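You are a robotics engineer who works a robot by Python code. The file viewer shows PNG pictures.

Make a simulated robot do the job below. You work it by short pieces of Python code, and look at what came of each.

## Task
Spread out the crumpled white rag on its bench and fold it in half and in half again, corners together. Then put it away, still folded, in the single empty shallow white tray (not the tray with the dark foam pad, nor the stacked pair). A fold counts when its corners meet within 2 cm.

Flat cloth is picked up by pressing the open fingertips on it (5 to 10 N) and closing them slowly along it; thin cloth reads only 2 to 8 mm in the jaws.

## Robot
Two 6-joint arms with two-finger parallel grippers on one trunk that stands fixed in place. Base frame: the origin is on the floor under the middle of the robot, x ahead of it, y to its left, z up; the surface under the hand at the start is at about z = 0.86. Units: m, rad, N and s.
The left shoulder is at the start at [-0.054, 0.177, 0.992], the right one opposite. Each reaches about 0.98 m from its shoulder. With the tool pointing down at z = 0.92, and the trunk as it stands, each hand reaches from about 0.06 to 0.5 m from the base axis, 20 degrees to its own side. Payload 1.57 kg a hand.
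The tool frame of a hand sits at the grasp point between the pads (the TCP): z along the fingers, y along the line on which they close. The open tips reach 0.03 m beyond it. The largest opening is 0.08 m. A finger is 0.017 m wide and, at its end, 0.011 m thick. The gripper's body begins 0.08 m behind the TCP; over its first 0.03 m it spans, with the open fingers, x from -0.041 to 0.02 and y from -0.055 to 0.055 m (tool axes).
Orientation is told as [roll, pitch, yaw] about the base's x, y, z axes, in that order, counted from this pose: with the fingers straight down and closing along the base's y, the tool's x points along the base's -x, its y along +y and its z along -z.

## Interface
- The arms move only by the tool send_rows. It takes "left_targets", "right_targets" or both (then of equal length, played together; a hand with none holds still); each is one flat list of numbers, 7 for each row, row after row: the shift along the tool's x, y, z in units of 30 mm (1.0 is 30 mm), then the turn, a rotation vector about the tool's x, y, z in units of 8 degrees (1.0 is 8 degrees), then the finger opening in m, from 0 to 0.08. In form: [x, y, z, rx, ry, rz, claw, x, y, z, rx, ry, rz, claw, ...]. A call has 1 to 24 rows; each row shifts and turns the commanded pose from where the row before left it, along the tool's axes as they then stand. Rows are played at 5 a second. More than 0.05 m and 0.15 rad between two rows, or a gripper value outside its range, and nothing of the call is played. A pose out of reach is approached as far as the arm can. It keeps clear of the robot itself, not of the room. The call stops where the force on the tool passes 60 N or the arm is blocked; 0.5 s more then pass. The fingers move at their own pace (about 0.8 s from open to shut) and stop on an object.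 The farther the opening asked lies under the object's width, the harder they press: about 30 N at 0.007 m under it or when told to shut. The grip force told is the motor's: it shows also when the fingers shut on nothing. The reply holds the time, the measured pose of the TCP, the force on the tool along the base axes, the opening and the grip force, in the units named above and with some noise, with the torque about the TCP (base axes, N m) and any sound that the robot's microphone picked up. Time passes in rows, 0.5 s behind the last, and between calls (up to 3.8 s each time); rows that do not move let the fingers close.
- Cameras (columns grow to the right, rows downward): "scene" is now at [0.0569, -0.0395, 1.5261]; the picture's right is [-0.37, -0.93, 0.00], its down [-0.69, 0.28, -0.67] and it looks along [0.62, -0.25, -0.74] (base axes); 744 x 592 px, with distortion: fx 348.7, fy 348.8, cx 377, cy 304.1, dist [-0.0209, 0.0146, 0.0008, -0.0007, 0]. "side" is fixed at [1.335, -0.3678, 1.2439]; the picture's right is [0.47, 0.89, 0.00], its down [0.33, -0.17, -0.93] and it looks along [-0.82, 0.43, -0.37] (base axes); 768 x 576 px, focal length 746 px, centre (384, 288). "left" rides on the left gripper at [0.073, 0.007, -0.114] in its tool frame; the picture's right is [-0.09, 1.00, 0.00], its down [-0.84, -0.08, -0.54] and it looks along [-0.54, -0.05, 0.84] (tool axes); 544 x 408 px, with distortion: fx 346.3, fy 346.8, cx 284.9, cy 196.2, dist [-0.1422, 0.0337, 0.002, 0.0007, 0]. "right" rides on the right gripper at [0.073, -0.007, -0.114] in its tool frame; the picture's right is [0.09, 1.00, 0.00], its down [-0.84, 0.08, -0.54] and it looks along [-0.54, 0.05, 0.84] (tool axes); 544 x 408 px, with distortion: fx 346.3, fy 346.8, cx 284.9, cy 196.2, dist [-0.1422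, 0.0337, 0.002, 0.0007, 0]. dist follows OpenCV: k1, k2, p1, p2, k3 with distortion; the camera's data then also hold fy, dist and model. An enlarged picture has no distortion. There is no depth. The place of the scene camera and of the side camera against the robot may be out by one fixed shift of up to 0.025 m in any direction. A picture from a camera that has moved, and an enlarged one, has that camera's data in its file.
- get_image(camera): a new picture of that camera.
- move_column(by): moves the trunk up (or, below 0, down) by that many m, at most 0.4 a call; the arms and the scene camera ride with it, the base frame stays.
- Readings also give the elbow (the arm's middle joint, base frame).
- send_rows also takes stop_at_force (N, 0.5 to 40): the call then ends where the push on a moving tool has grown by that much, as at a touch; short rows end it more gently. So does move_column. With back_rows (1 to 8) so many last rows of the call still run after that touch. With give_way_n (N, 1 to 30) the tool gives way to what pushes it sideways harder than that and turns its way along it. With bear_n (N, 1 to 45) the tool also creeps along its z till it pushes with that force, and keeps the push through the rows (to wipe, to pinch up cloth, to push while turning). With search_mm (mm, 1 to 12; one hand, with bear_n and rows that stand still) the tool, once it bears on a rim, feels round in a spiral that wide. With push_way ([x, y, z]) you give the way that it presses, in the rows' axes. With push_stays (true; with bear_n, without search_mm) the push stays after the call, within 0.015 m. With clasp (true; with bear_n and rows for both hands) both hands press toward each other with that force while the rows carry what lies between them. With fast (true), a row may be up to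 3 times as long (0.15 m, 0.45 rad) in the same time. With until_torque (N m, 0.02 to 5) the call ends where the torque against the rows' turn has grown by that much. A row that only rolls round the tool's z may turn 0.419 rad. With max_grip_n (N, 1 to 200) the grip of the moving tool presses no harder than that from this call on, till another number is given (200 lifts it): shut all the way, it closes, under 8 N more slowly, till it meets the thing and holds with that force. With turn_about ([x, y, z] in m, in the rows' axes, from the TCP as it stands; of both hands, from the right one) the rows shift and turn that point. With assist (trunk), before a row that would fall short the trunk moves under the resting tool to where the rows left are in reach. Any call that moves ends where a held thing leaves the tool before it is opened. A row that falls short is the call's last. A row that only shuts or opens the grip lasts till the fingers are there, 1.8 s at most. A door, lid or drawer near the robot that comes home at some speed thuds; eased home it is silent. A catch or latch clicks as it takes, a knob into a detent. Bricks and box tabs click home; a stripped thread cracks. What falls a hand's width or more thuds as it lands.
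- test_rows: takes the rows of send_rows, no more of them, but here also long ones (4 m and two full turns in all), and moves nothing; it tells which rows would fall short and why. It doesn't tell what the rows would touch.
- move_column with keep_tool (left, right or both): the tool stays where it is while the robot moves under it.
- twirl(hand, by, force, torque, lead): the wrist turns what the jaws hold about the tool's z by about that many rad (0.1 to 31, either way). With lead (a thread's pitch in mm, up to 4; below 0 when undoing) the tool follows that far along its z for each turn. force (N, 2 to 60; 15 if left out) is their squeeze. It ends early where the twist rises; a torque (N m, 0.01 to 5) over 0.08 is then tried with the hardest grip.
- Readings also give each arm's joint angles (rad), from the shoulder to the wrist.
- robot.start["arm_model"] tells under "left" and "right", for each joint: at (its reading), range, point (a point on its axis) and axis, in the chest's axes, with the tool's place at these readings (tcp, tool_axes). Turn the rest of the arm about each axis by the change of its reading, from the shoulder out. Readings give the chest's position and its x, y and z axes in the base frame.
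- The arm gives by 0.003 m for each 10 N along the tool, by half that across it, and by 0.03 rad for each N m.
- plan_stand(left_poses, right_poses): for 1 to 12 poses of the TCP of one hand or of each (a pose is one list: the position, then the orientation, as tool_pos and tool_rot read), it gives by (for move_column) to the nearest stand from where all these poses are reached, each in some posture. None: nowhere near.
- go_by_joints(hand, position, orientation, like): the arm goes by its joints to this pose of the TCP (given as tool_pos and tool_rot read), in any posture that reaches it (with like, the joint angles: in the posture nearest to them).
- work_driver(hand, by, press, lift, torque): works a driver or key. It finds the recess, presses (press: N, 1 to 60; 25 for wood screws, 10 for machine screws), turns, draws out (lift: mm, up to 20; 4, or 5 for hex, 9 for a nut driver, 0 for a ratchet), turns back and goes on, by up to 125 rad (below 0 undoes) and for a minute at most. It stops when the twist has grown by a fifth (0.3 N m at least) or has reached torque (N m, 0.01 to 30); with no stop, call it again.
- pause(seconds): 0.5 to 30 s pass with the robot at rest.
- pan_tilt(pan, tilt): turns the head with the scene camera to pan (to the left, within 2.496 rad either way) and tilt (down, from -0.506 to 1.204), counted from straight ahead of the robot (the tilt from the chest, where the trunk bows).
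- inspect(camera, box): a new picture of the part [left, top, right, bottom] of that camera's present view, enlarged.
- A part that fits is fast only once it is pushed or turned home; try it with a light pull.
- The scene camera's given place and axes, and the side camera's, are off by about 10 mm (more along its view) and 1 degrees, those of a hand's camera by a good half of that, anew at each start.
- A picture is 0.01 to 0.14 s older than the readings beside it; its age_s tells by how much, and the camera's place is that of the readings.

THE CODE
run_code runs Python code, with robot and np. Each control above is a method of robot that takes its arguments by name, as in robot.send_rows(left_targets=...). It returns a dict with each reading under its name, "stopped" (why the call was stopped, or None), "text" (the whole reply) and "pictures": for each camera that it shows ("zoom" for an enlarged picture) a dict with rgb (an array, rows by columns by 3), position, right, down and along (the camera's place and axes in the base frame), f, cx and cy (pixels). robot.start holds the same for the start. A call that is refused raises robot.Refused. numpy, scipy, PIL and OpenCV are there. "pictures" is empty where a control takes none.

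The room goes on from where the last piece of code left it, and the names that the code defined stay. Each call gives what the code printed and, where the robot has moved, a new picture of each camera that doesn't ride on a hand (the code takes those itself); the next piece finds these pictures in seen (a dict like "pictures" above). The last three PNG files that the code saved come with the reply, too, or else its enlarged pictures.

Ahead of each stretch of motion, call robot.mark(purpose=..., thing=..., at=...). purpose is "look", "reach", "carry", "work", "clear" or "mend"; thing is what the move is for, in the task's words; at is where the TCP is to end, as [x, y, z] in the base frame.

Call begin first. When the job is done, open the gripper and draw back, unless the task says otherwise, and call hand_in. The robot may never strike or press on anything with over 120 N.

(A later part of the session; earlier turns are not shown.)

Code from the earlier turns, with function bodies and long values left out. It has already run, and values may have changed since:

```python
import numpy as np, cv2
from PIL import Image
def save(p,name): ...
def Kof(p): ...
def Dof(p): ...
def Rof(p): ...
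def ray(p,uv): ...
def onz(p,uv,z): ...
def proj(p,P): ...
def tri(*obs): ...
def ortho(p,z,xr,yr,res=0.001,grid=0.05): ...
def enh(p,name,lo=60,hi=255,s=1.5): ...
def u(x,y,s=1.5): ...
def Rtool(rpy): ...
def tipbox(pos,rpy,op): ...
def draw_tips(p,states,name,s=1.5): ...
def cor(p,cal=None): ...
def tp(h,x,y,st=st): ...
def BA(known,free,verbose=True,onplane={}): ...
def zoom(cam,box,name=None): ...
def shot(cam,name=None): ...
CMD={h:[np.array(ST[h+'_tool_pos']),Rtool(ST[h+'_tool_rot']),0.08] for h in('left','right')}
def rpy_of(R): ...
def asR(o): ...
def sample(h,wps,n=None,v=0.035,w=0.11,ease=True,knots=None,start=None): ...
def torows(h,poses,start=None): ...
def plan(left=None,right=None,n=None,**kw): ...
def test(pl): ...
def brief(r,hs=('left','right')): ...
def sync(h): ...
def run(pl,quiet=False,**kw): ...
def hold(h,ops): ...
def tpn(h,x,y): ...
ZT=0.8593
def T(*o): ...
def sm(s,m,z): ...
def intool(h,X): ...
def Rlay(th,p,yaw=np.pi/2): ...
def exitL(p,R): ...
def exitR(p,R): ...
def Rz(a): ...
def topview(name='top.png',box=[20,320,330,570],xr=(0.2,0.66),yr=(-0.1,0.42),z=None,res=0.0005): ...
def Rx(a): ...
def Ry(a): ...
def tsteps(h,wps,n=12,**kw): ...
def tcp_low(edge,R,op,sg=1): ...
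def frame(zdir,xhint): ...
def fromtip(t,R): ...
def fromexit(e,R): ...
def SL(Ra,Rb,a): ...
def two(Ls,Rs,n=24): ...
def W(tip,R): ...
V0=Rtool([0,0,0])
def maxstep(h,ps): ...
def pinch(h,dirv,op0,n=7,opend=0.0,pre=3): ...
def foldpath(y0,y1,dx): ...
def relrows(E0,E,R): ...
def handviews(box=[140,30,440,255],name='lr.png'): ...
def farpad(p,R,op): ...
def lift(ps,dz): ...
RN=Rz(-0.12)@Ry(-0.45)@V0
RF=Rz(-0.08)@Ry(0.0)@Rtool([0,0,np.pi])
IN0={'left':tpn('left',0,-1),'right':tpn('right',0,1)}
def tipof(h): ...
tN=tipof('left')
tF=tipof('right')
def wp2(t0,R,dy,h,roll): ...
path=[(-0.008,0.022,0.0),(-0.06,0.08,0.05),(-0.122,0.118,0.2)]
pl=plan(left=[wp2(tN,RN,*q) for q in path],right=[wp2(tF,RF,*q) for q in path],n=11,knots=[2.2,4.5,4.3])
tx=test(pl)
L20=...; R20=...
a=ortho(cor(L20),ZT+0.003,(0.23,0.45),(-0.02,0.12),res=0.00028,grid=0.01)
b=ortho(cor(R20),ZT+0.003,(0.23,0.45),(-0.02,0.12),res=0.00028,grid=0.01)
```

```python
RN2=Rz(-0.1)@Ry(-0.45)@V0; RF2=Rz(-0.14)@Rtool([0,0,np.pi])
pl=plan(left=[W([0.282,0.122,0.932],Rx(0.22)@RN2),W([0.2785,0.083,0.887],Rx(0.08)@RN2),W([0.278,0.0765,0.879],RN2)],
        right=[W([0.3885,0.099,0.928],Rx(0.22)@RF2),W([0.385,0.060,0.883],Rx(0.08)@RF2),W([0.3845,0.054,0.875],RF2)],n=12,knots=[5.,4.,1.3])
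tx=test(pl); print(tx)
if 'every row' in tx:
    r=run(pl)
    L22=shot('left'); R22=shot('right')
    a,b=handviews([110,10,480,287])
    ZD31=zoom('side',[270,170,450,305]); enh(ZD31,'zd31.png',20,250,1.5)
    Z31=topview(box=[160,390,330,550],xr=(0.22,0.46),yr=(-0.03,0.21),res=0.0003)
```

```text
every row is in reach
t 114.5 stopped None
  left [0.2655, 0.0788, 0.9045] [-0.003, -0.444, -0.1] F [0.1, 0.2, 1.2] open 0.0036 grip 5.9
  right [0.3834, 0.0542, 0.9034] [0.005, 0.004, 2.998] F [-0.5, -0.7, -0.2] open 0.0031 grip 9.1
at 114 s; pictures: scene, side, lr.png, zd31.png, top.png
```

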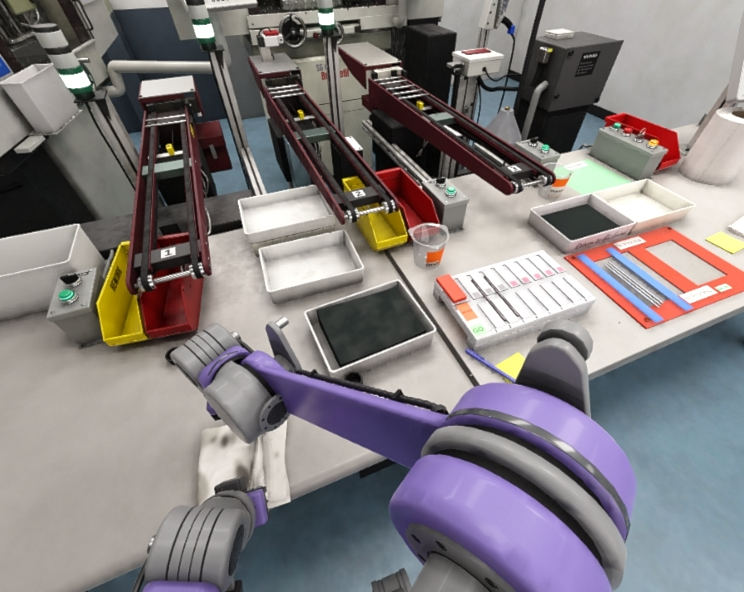

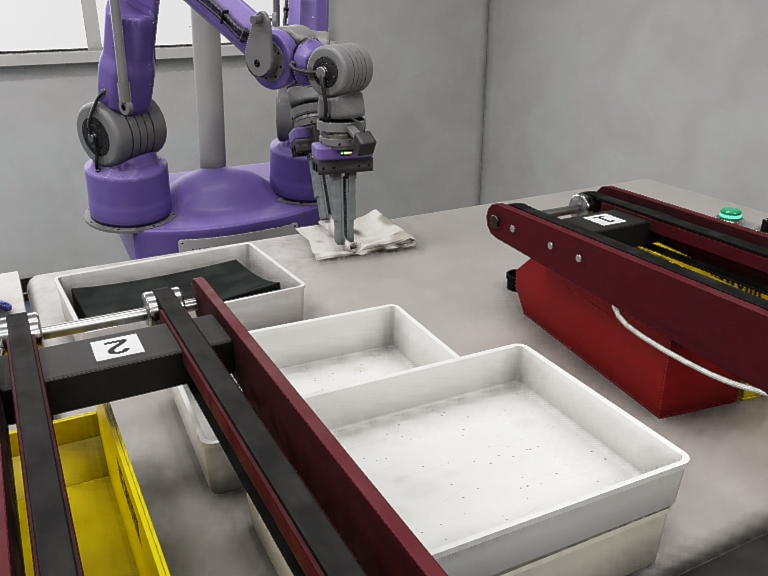

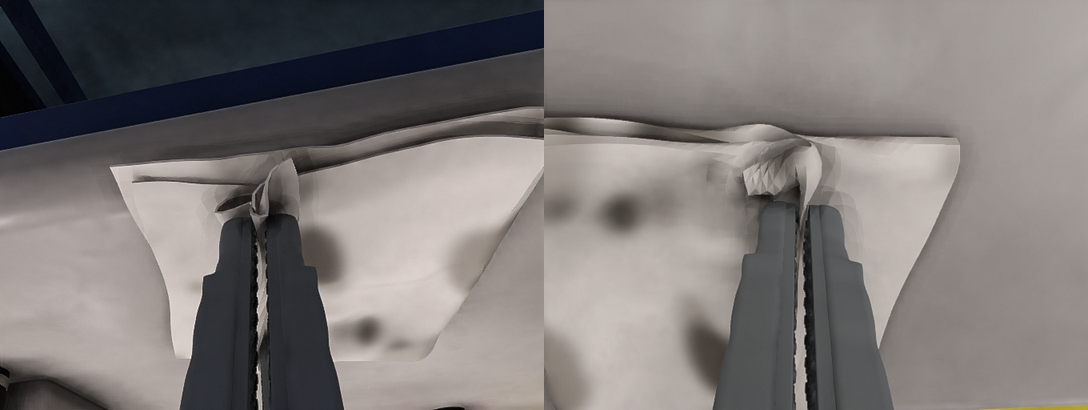

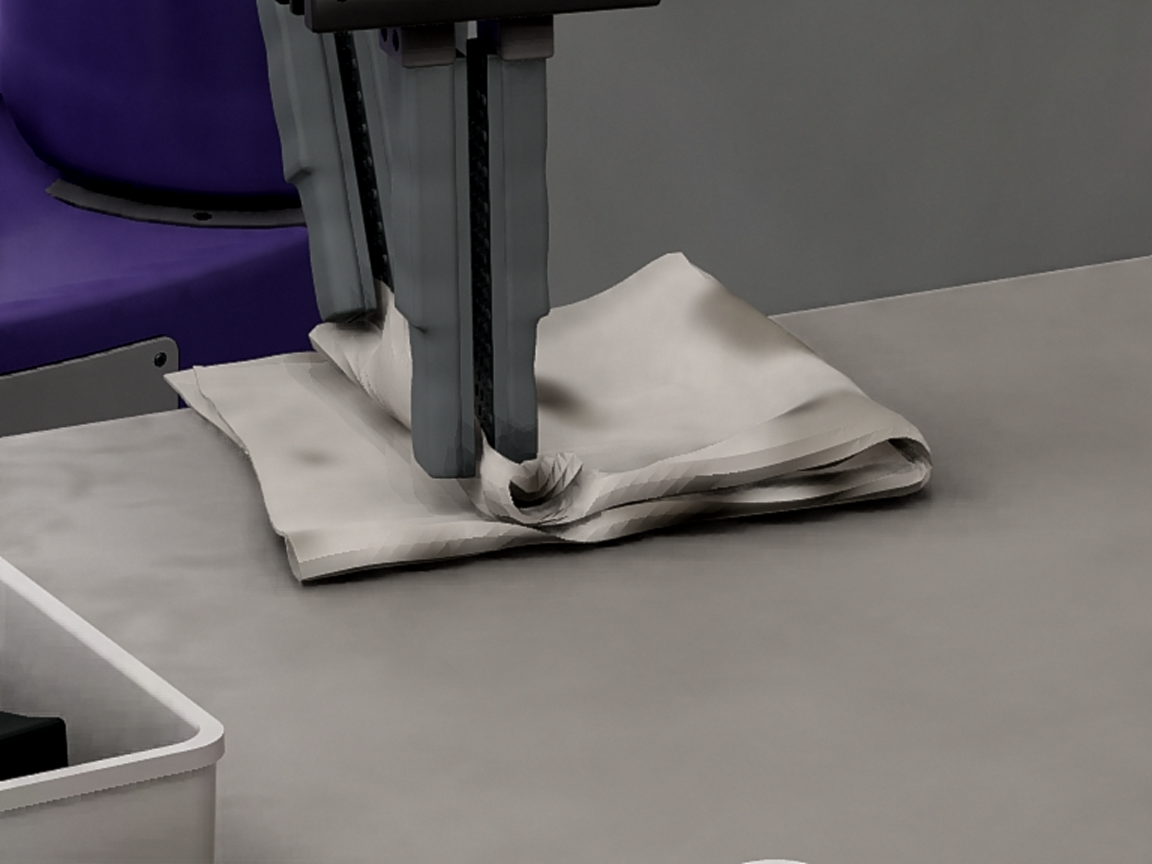

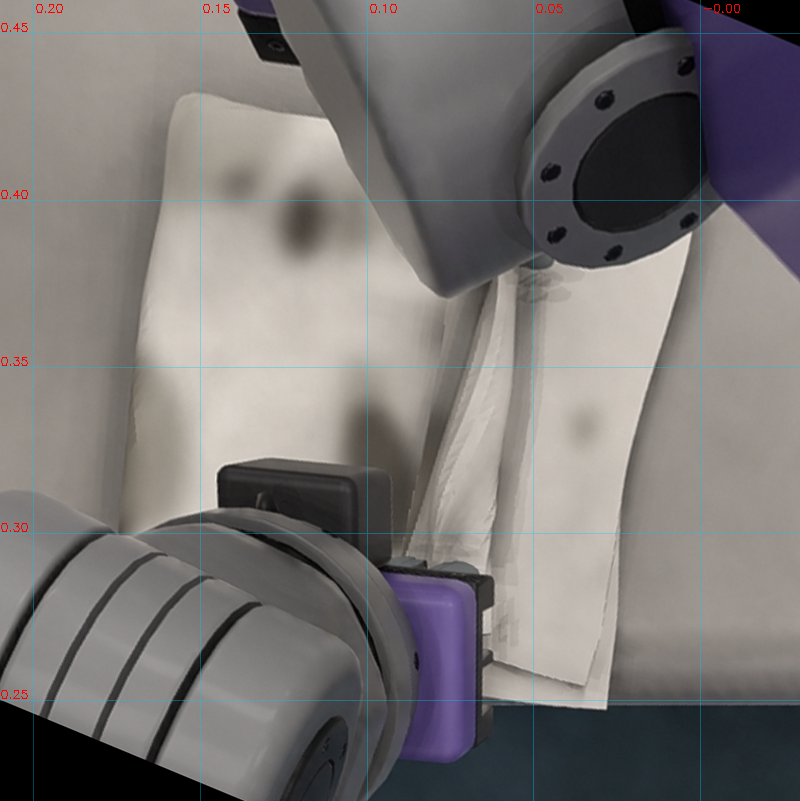

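```python
RN3=Rz(-0.03)@Ry(-0.45)@V0; RF3=Rz(-0.02)@Rtool([0,0,np.pi])
up=plan(left=[W([0.281,0.135,0.932],Rx(0.1)@RN3),W([0.286,0.205,0.968],Rx(0.15)@RN3)],right=[W([0.389,0.127,0.929],Rx(0.1)@RF3),W([0.394,0.204,0.964],Rx(0.15)@RF3)],n=9)
dn={'left':sample('left',[W([0.2805,0.136,0.93],Rx(0.2)@RN3),W([0.277,0.100,0.892],Rx(0.08)@RN3)],n=10,start=list(up['left'][-1]),knots=[5.,4.]),
    'right':sample('right',[W([0.388,0.139,0.927],Rx(0.2)@RF3),W([0.385,0.104,0.888],Rx(0.08)@RF3)],n=10,start=list(up['right'][-1]),knots=[5.,4.])}
pl={h:up[h]+dn[h] for h in up}
tx=test(pl); print(tx)
if 'every row' in tx:
    robot.mark(purpose='mend',thing='white rag: lay the second fold further left so the corners meet',at=[0.385,0.095,0.905])
    r=run(pl)
    a,b=handviews([110,10,480,287])
    ZD32=zoom('side',[270,170,450,305]); enh(ZD32,'zd32.png',20,250,1.5)
    Z32=topview(box=[160,390,330,550],xr=(0.22,0.46),yr=(-0.03,0.21),res=0.0003)
```

```text
every row is in reach
t 118.8 stopped None
  left [0.2646, 0.1001, 0.9164] [0.085, -0.44, -0.069] F [-0.3, 0.4, 0.0] open 0.0032 grip 5.8
  right [0.385, 0.1026, 0.9158] [-0.077, -0.002, 3.119] F [-0.7, -0.3, 0.4] open 0.0031 grip 8.8
at 119 s; pictures: scene, side, lr.png, zd32.png, top.png
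```

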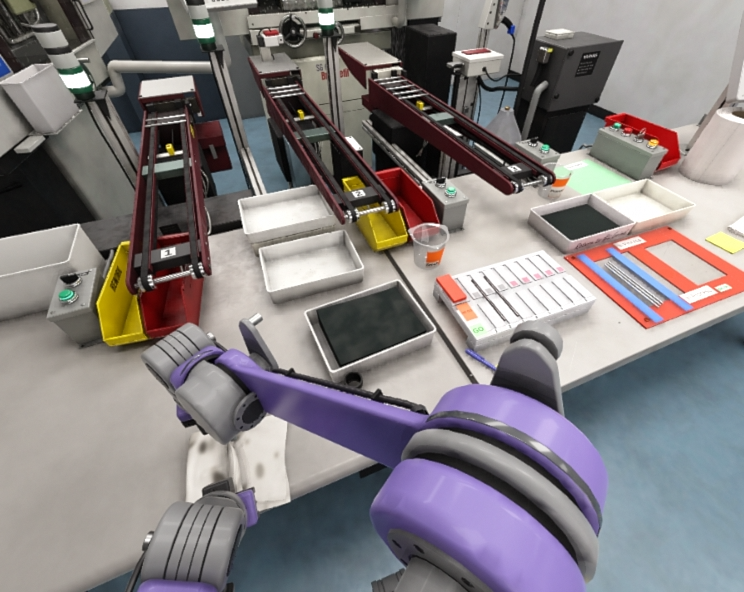

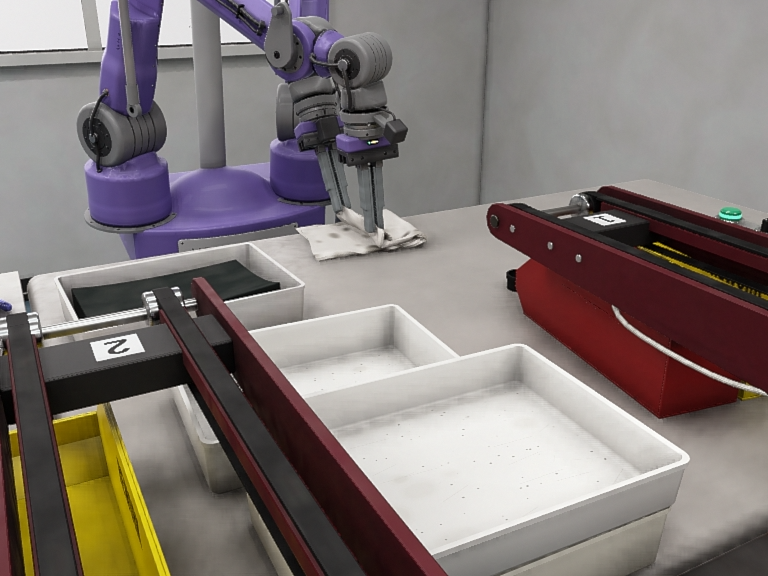

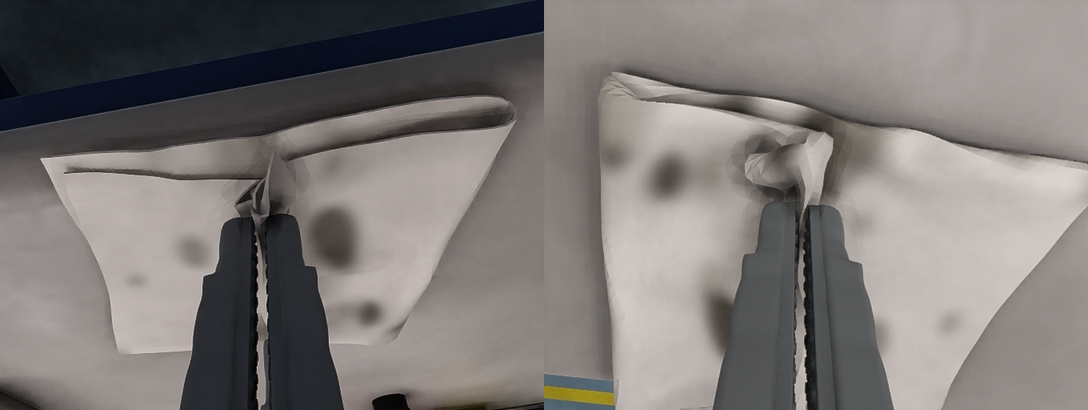

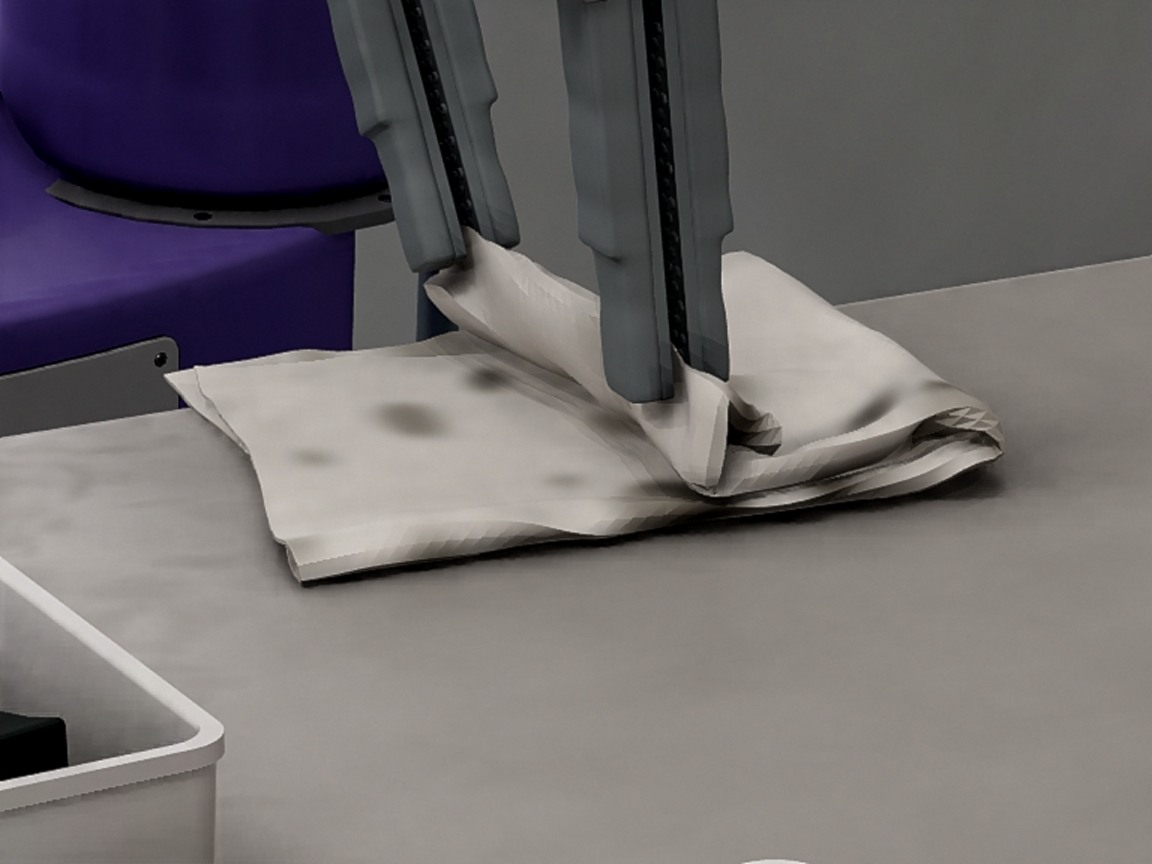

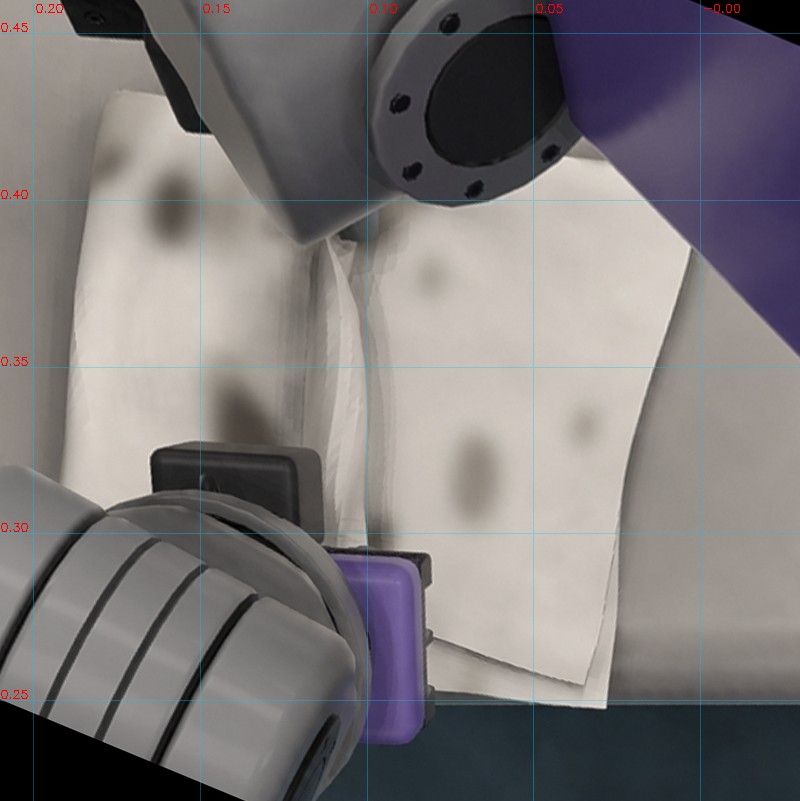

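```python
L23=zoom('left',[225,85,365,190]); enh(L23,'l23.png',20,230,2)
R23=zoom('right',[215,75,355,180]); enh(R23,'r23.png',20,230,2)
L24=shot('left'); R24=shot('right')
a=ortho(cor(L24),ZT+0.007,(0.23,0.45),(0.0,0.21),res=0.0004,grid=0.01); b=ortho(cor(R24),ZT+0.007,(0.23,0.45),(0.0,0.21),res=0.0004,grid=0.01)
Image.fromarray(np.hstack([a,b])).save('lr2.png')
```

```text
at 119 s; pictures: l23.png, r23.png, lr2.png
```

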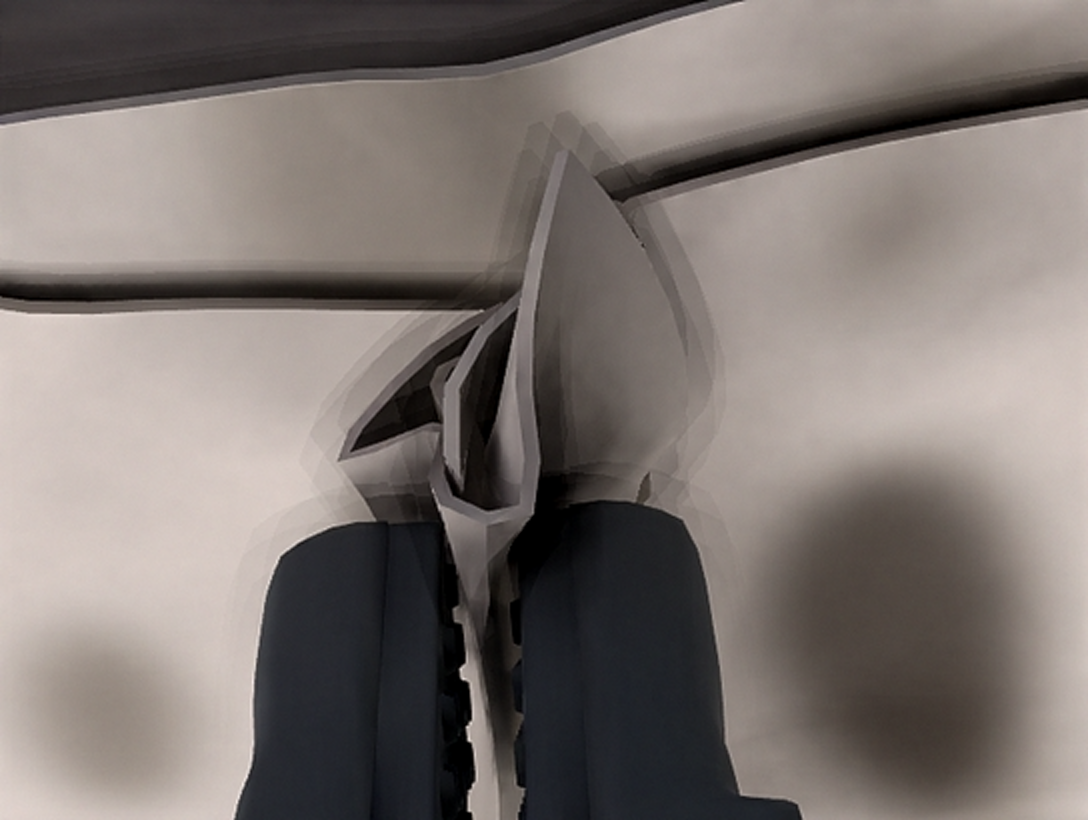

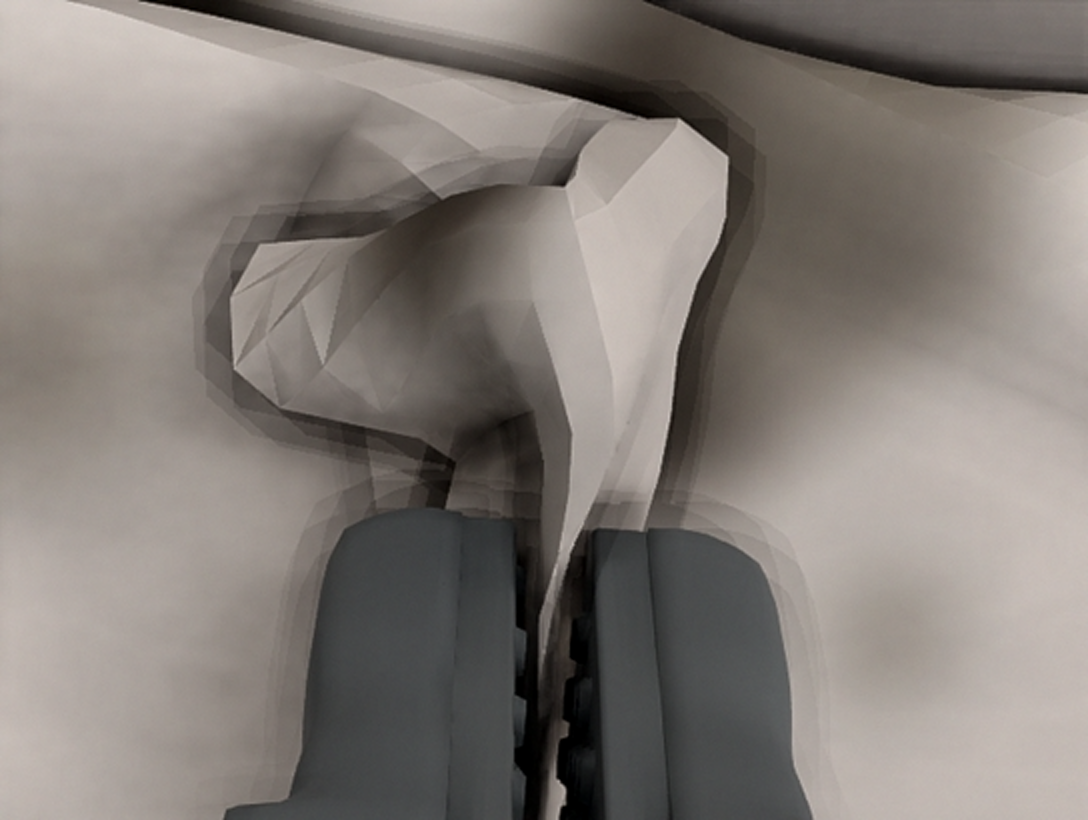

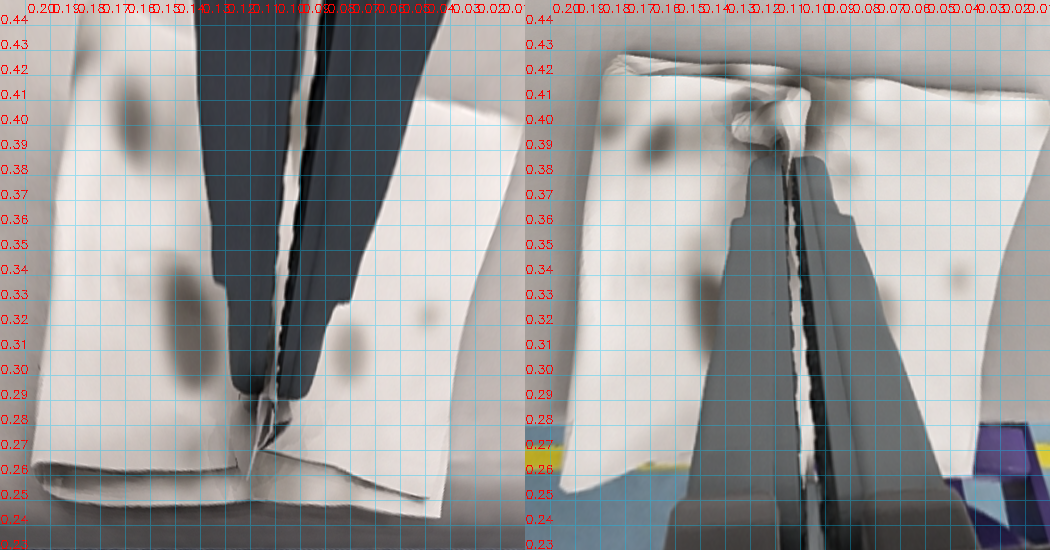

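```python
pl=plan(left=[W([0.2765,0.090,0.893],Rx(0.08)@RN3),W([0.275,0.082,0.884],RN3)],right=[W([0.385,0.092,0.890],Rx(0.08)@RF3),W([0.3835,0.084,0.881],RF3)],n=6)
robot.mark(purpose='work',thing='white rag: second fold, corners onto corners',at=[0.3835,0.084,0.911])
r=run(pl)
def two_ortho(z=ZT+0.007,xr=(0.23,0.45),yr=(-0.01,0.21),res=0.0004,name='lr2.png'):
    a=shot('left'); b=shot('right')
    Image.fromarray(np.hstack([ortho(cor(a),z,xr,yr,res=res,grid=0.02),ortho(cor(b),z,xr,yr,res=res,grid=0.02)])).save(name); return a,b
L25,R25=two_ortho()
ZD33=zoom('side',[270,170,450,305]); enh(ZD33,'zd33.png',20,250,1.5)
Z33=topview(box=[160,390,330,550],xr=(0.22,0.46),yr=(-0.03,0.21),res=0.0003,z=ZT+0.005)
```

```text
t 120.5 stopped None
  left [0.2603, 0.0807, 0.9093] [-0.005, -0.443, -0.028] F [1.5, -0.1, -0.2] open 0.0032 grip 5.7
  right [0.3831, 0.0848, 0.9075] [-0.002, 0.002, 3.12] F [-1.4, -0.5, 0.0] open 0.0031 grip 8.7
at 121 s; pictures: scene, side, lr2.png, zd33.png, top.png
```

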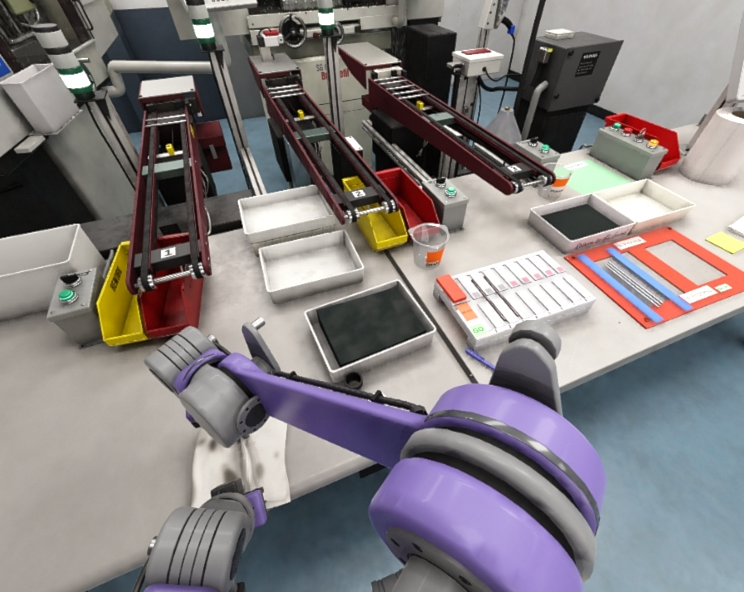

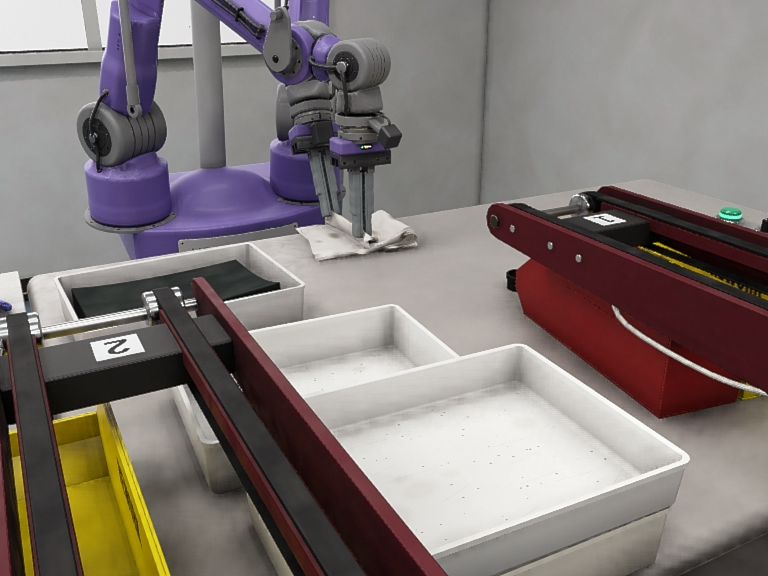

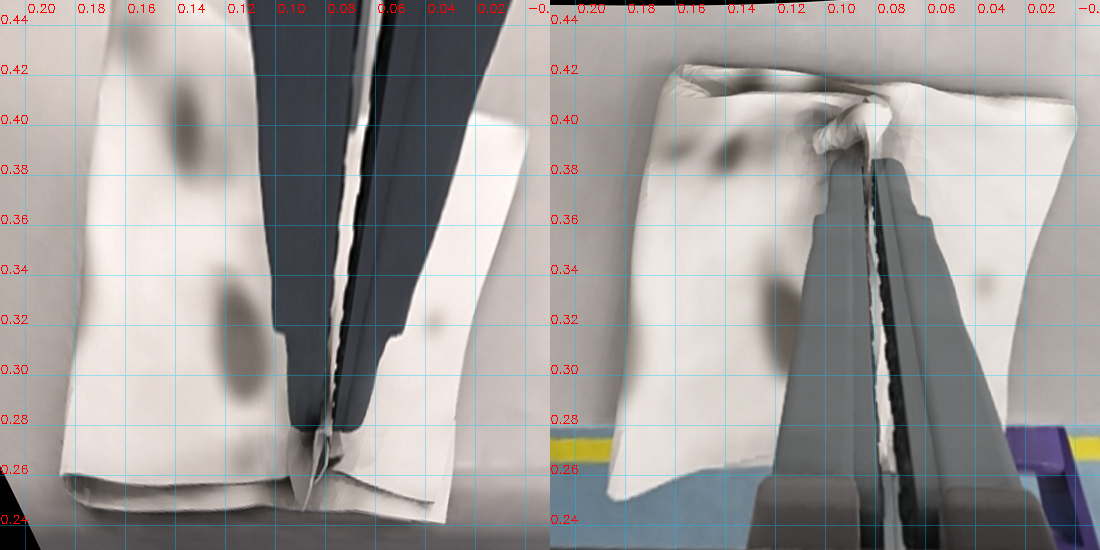

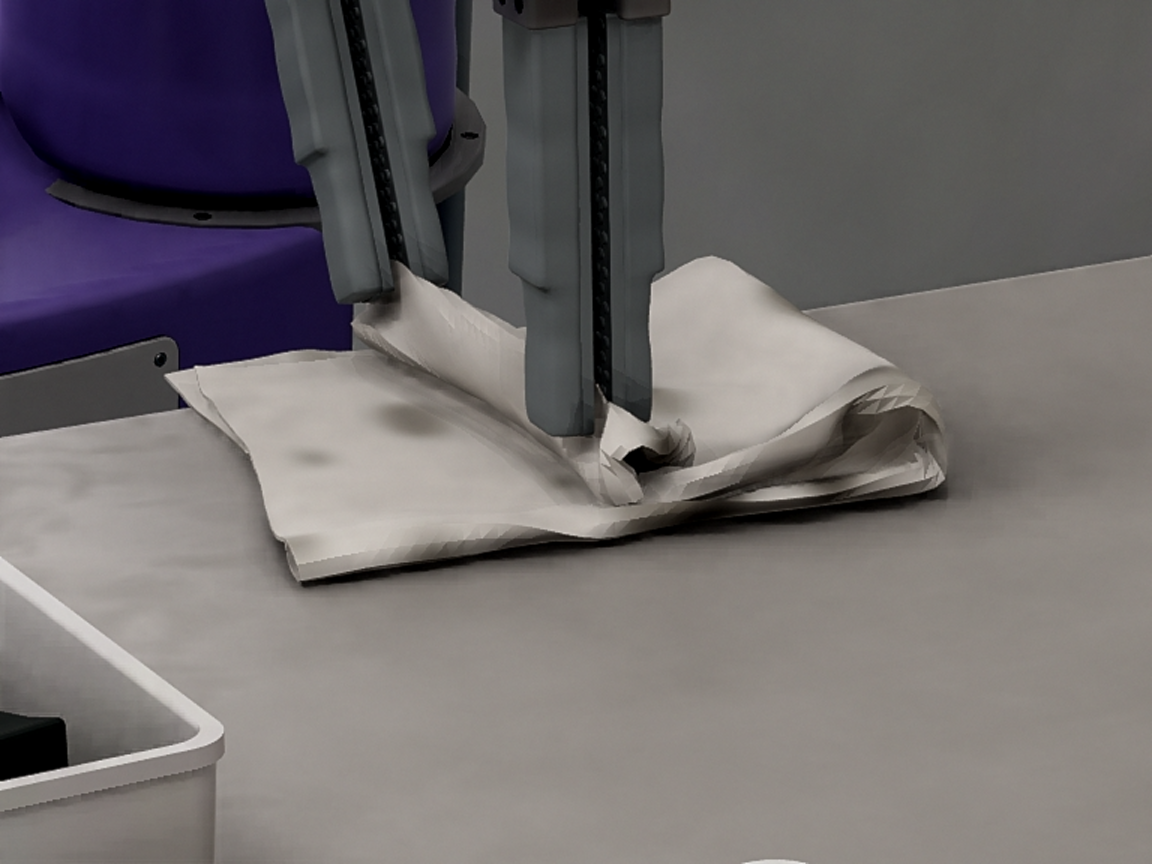

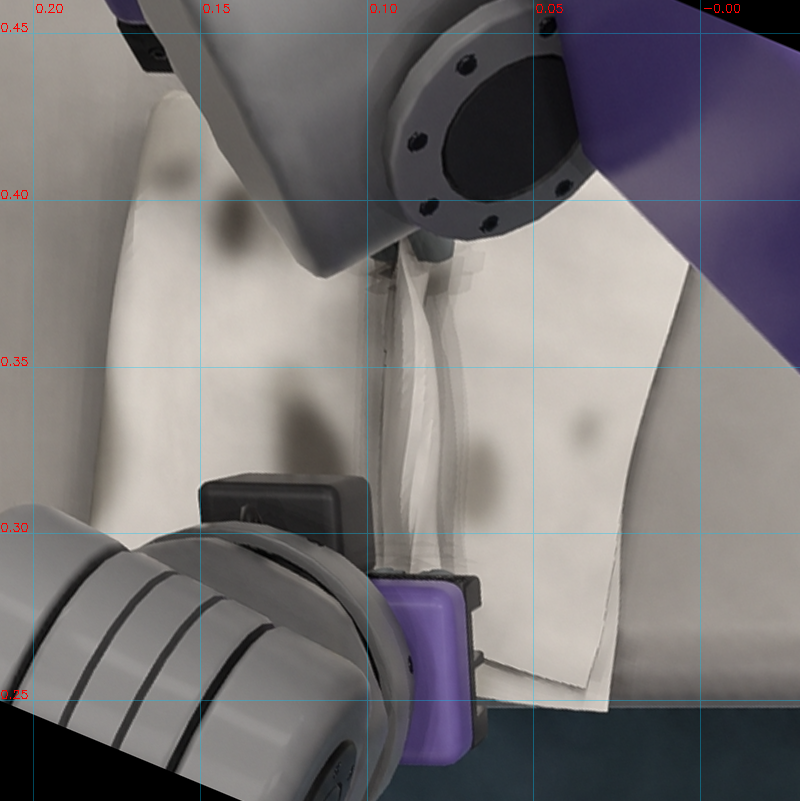

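```python
p,R,_=CMD['left']; yv=R[:,1]
ps=[(p+[0,0,0.001],R,0.018),(p-0.002*yv+[0,0,0.001],R,0.036),(p-0.007*yv+[0,0,0.001],R,0.054),(p-0.014*yv+[0,0,0.001],R,0.068),(p-0.02*yv+[0,0,0.001],R,0.07)]
robot.mark(purpose='clear',thing='top corners of the folded rag',at=[float(x) for x in ps[-1][0]])
r=run({'left':ps})
```

```text
t 122.7 stopped None
  left [0.2615, 0.0633, 0.9114] [-0.004, -0.443, -0.028] F [0.5, -0.2, 0.3] open 0.0737 grip 0.1
at 123 s; pictures: scene, side
```

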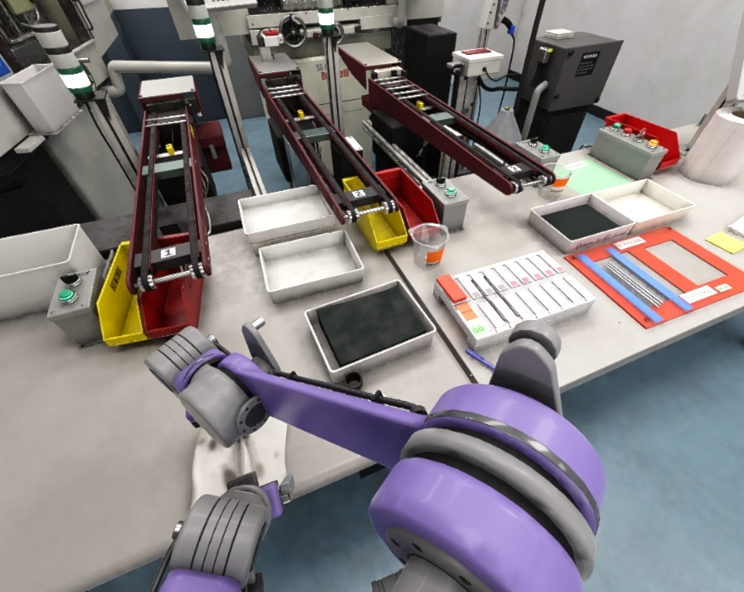

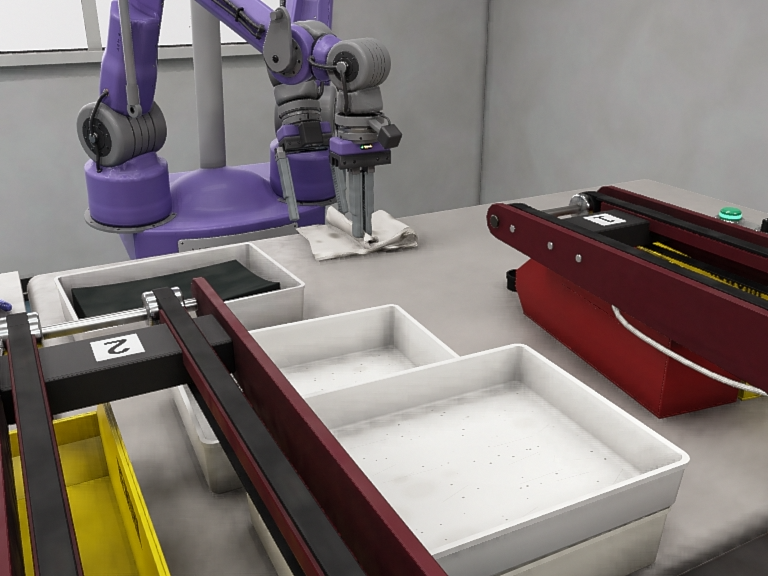

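```python
L26=zoom('left',[150,40,450,265]); enh(L26,'l26.png',20,250,2)
ZD34=zoom('side',[270,170,450,305]); enh(ZD34,'zd34.png',20,250,1.5)
Z34=topview(box=[160,390,330,550],xr=(0.22,0.46),yr=(-0.03,0.21),res=0.0003,z=ZT+0.005)
```

```text
at 123 s; pictures: l26.png, zd34.png, top.png
```

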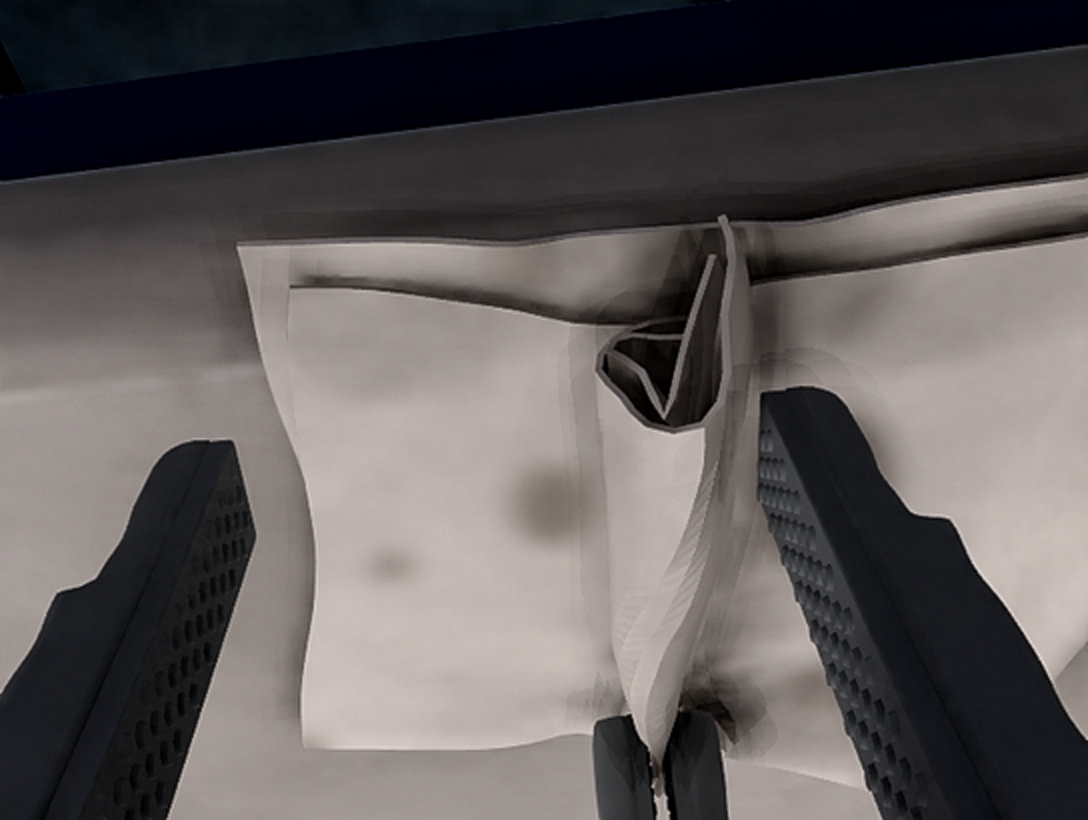

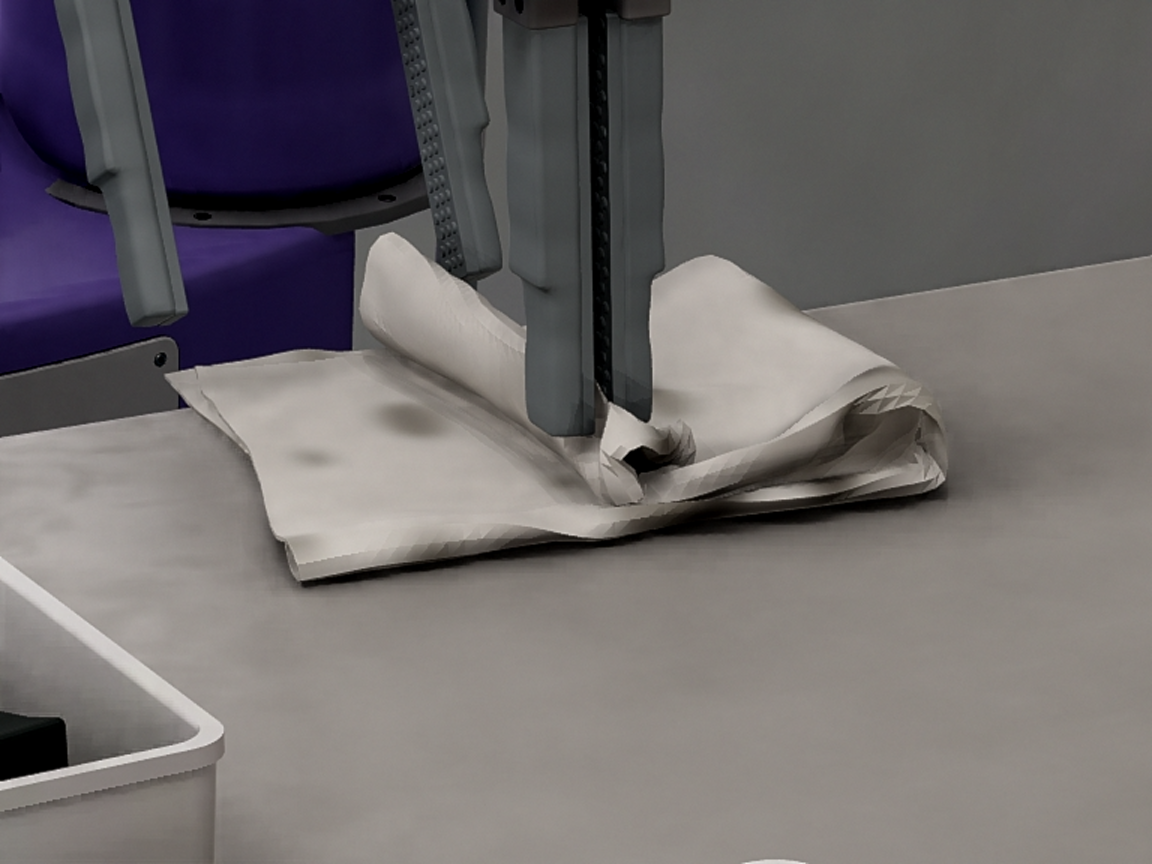

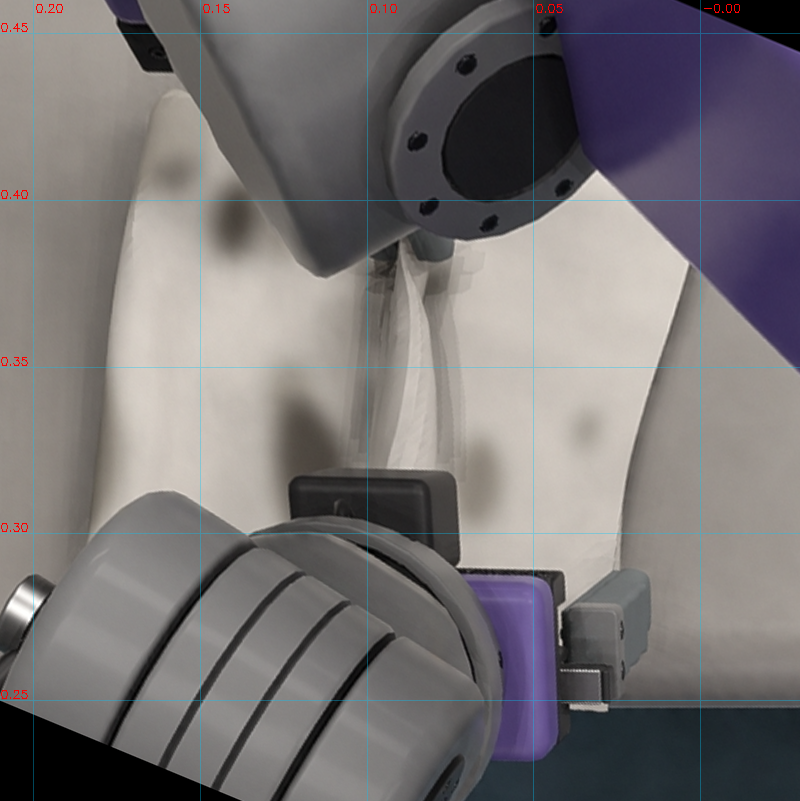

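```python
RP=Rz(-0.03)@Ry(-0.55)@V0
def Wo(tip,R,o): return (fromtip(tip,R),R,o)
pl=plan(left=[Wo([0.276,0.068,0.906],RN3,0.066),Wo([0.289,0.128,0.906],RP,0.046),Wo([0.296,0.135,0.875],RP,0.044)],n=10,knots=[2.5,4.,3.5])
t2={'left':pl['left']+[pl['left'][-1]]*3,'right':[tuple(CMD['right'])]*10+sample('right',[W([0.381,0.043,0.883],RF3)],n=3)}
tx=test(t2); print(tx)
if 'every row' in tx:
    robot.mark(purpose='reach',thing='near side of the folded rag: hold it down',at=[float(x) for x in pl['left'][-1][0]])
    r=run(pl)
    r=run({'left':hold('left',[0.044]*4)},bear_n=6,push_stays=True)
    L27=zoom('left',[100,20,480,305]); enh(L27,'l27.png',20,250,2)
    ZD35=zoom('side',[270,170,450,305]); enh(ZD35,'zd35.png',20,250,1.5)
```

```text
every row is in reach
t 125.1 stopped None
  left [0.2798, 0.1356, 0.8988] [-0.004, -0.544, -0.033] F [-0.4, 0.5, -0.5] open 0.0446 grip 0.1
t 126.2 stopped None
  left [0.2838, 0.1353, 0.8933] [-0.002, -0.544, -0.033] F [-0.2, 0.7, 0.5] open 0.0444 grip 0.0
at 126 s; pictures: scene, side, l27.png, zd35.png
```

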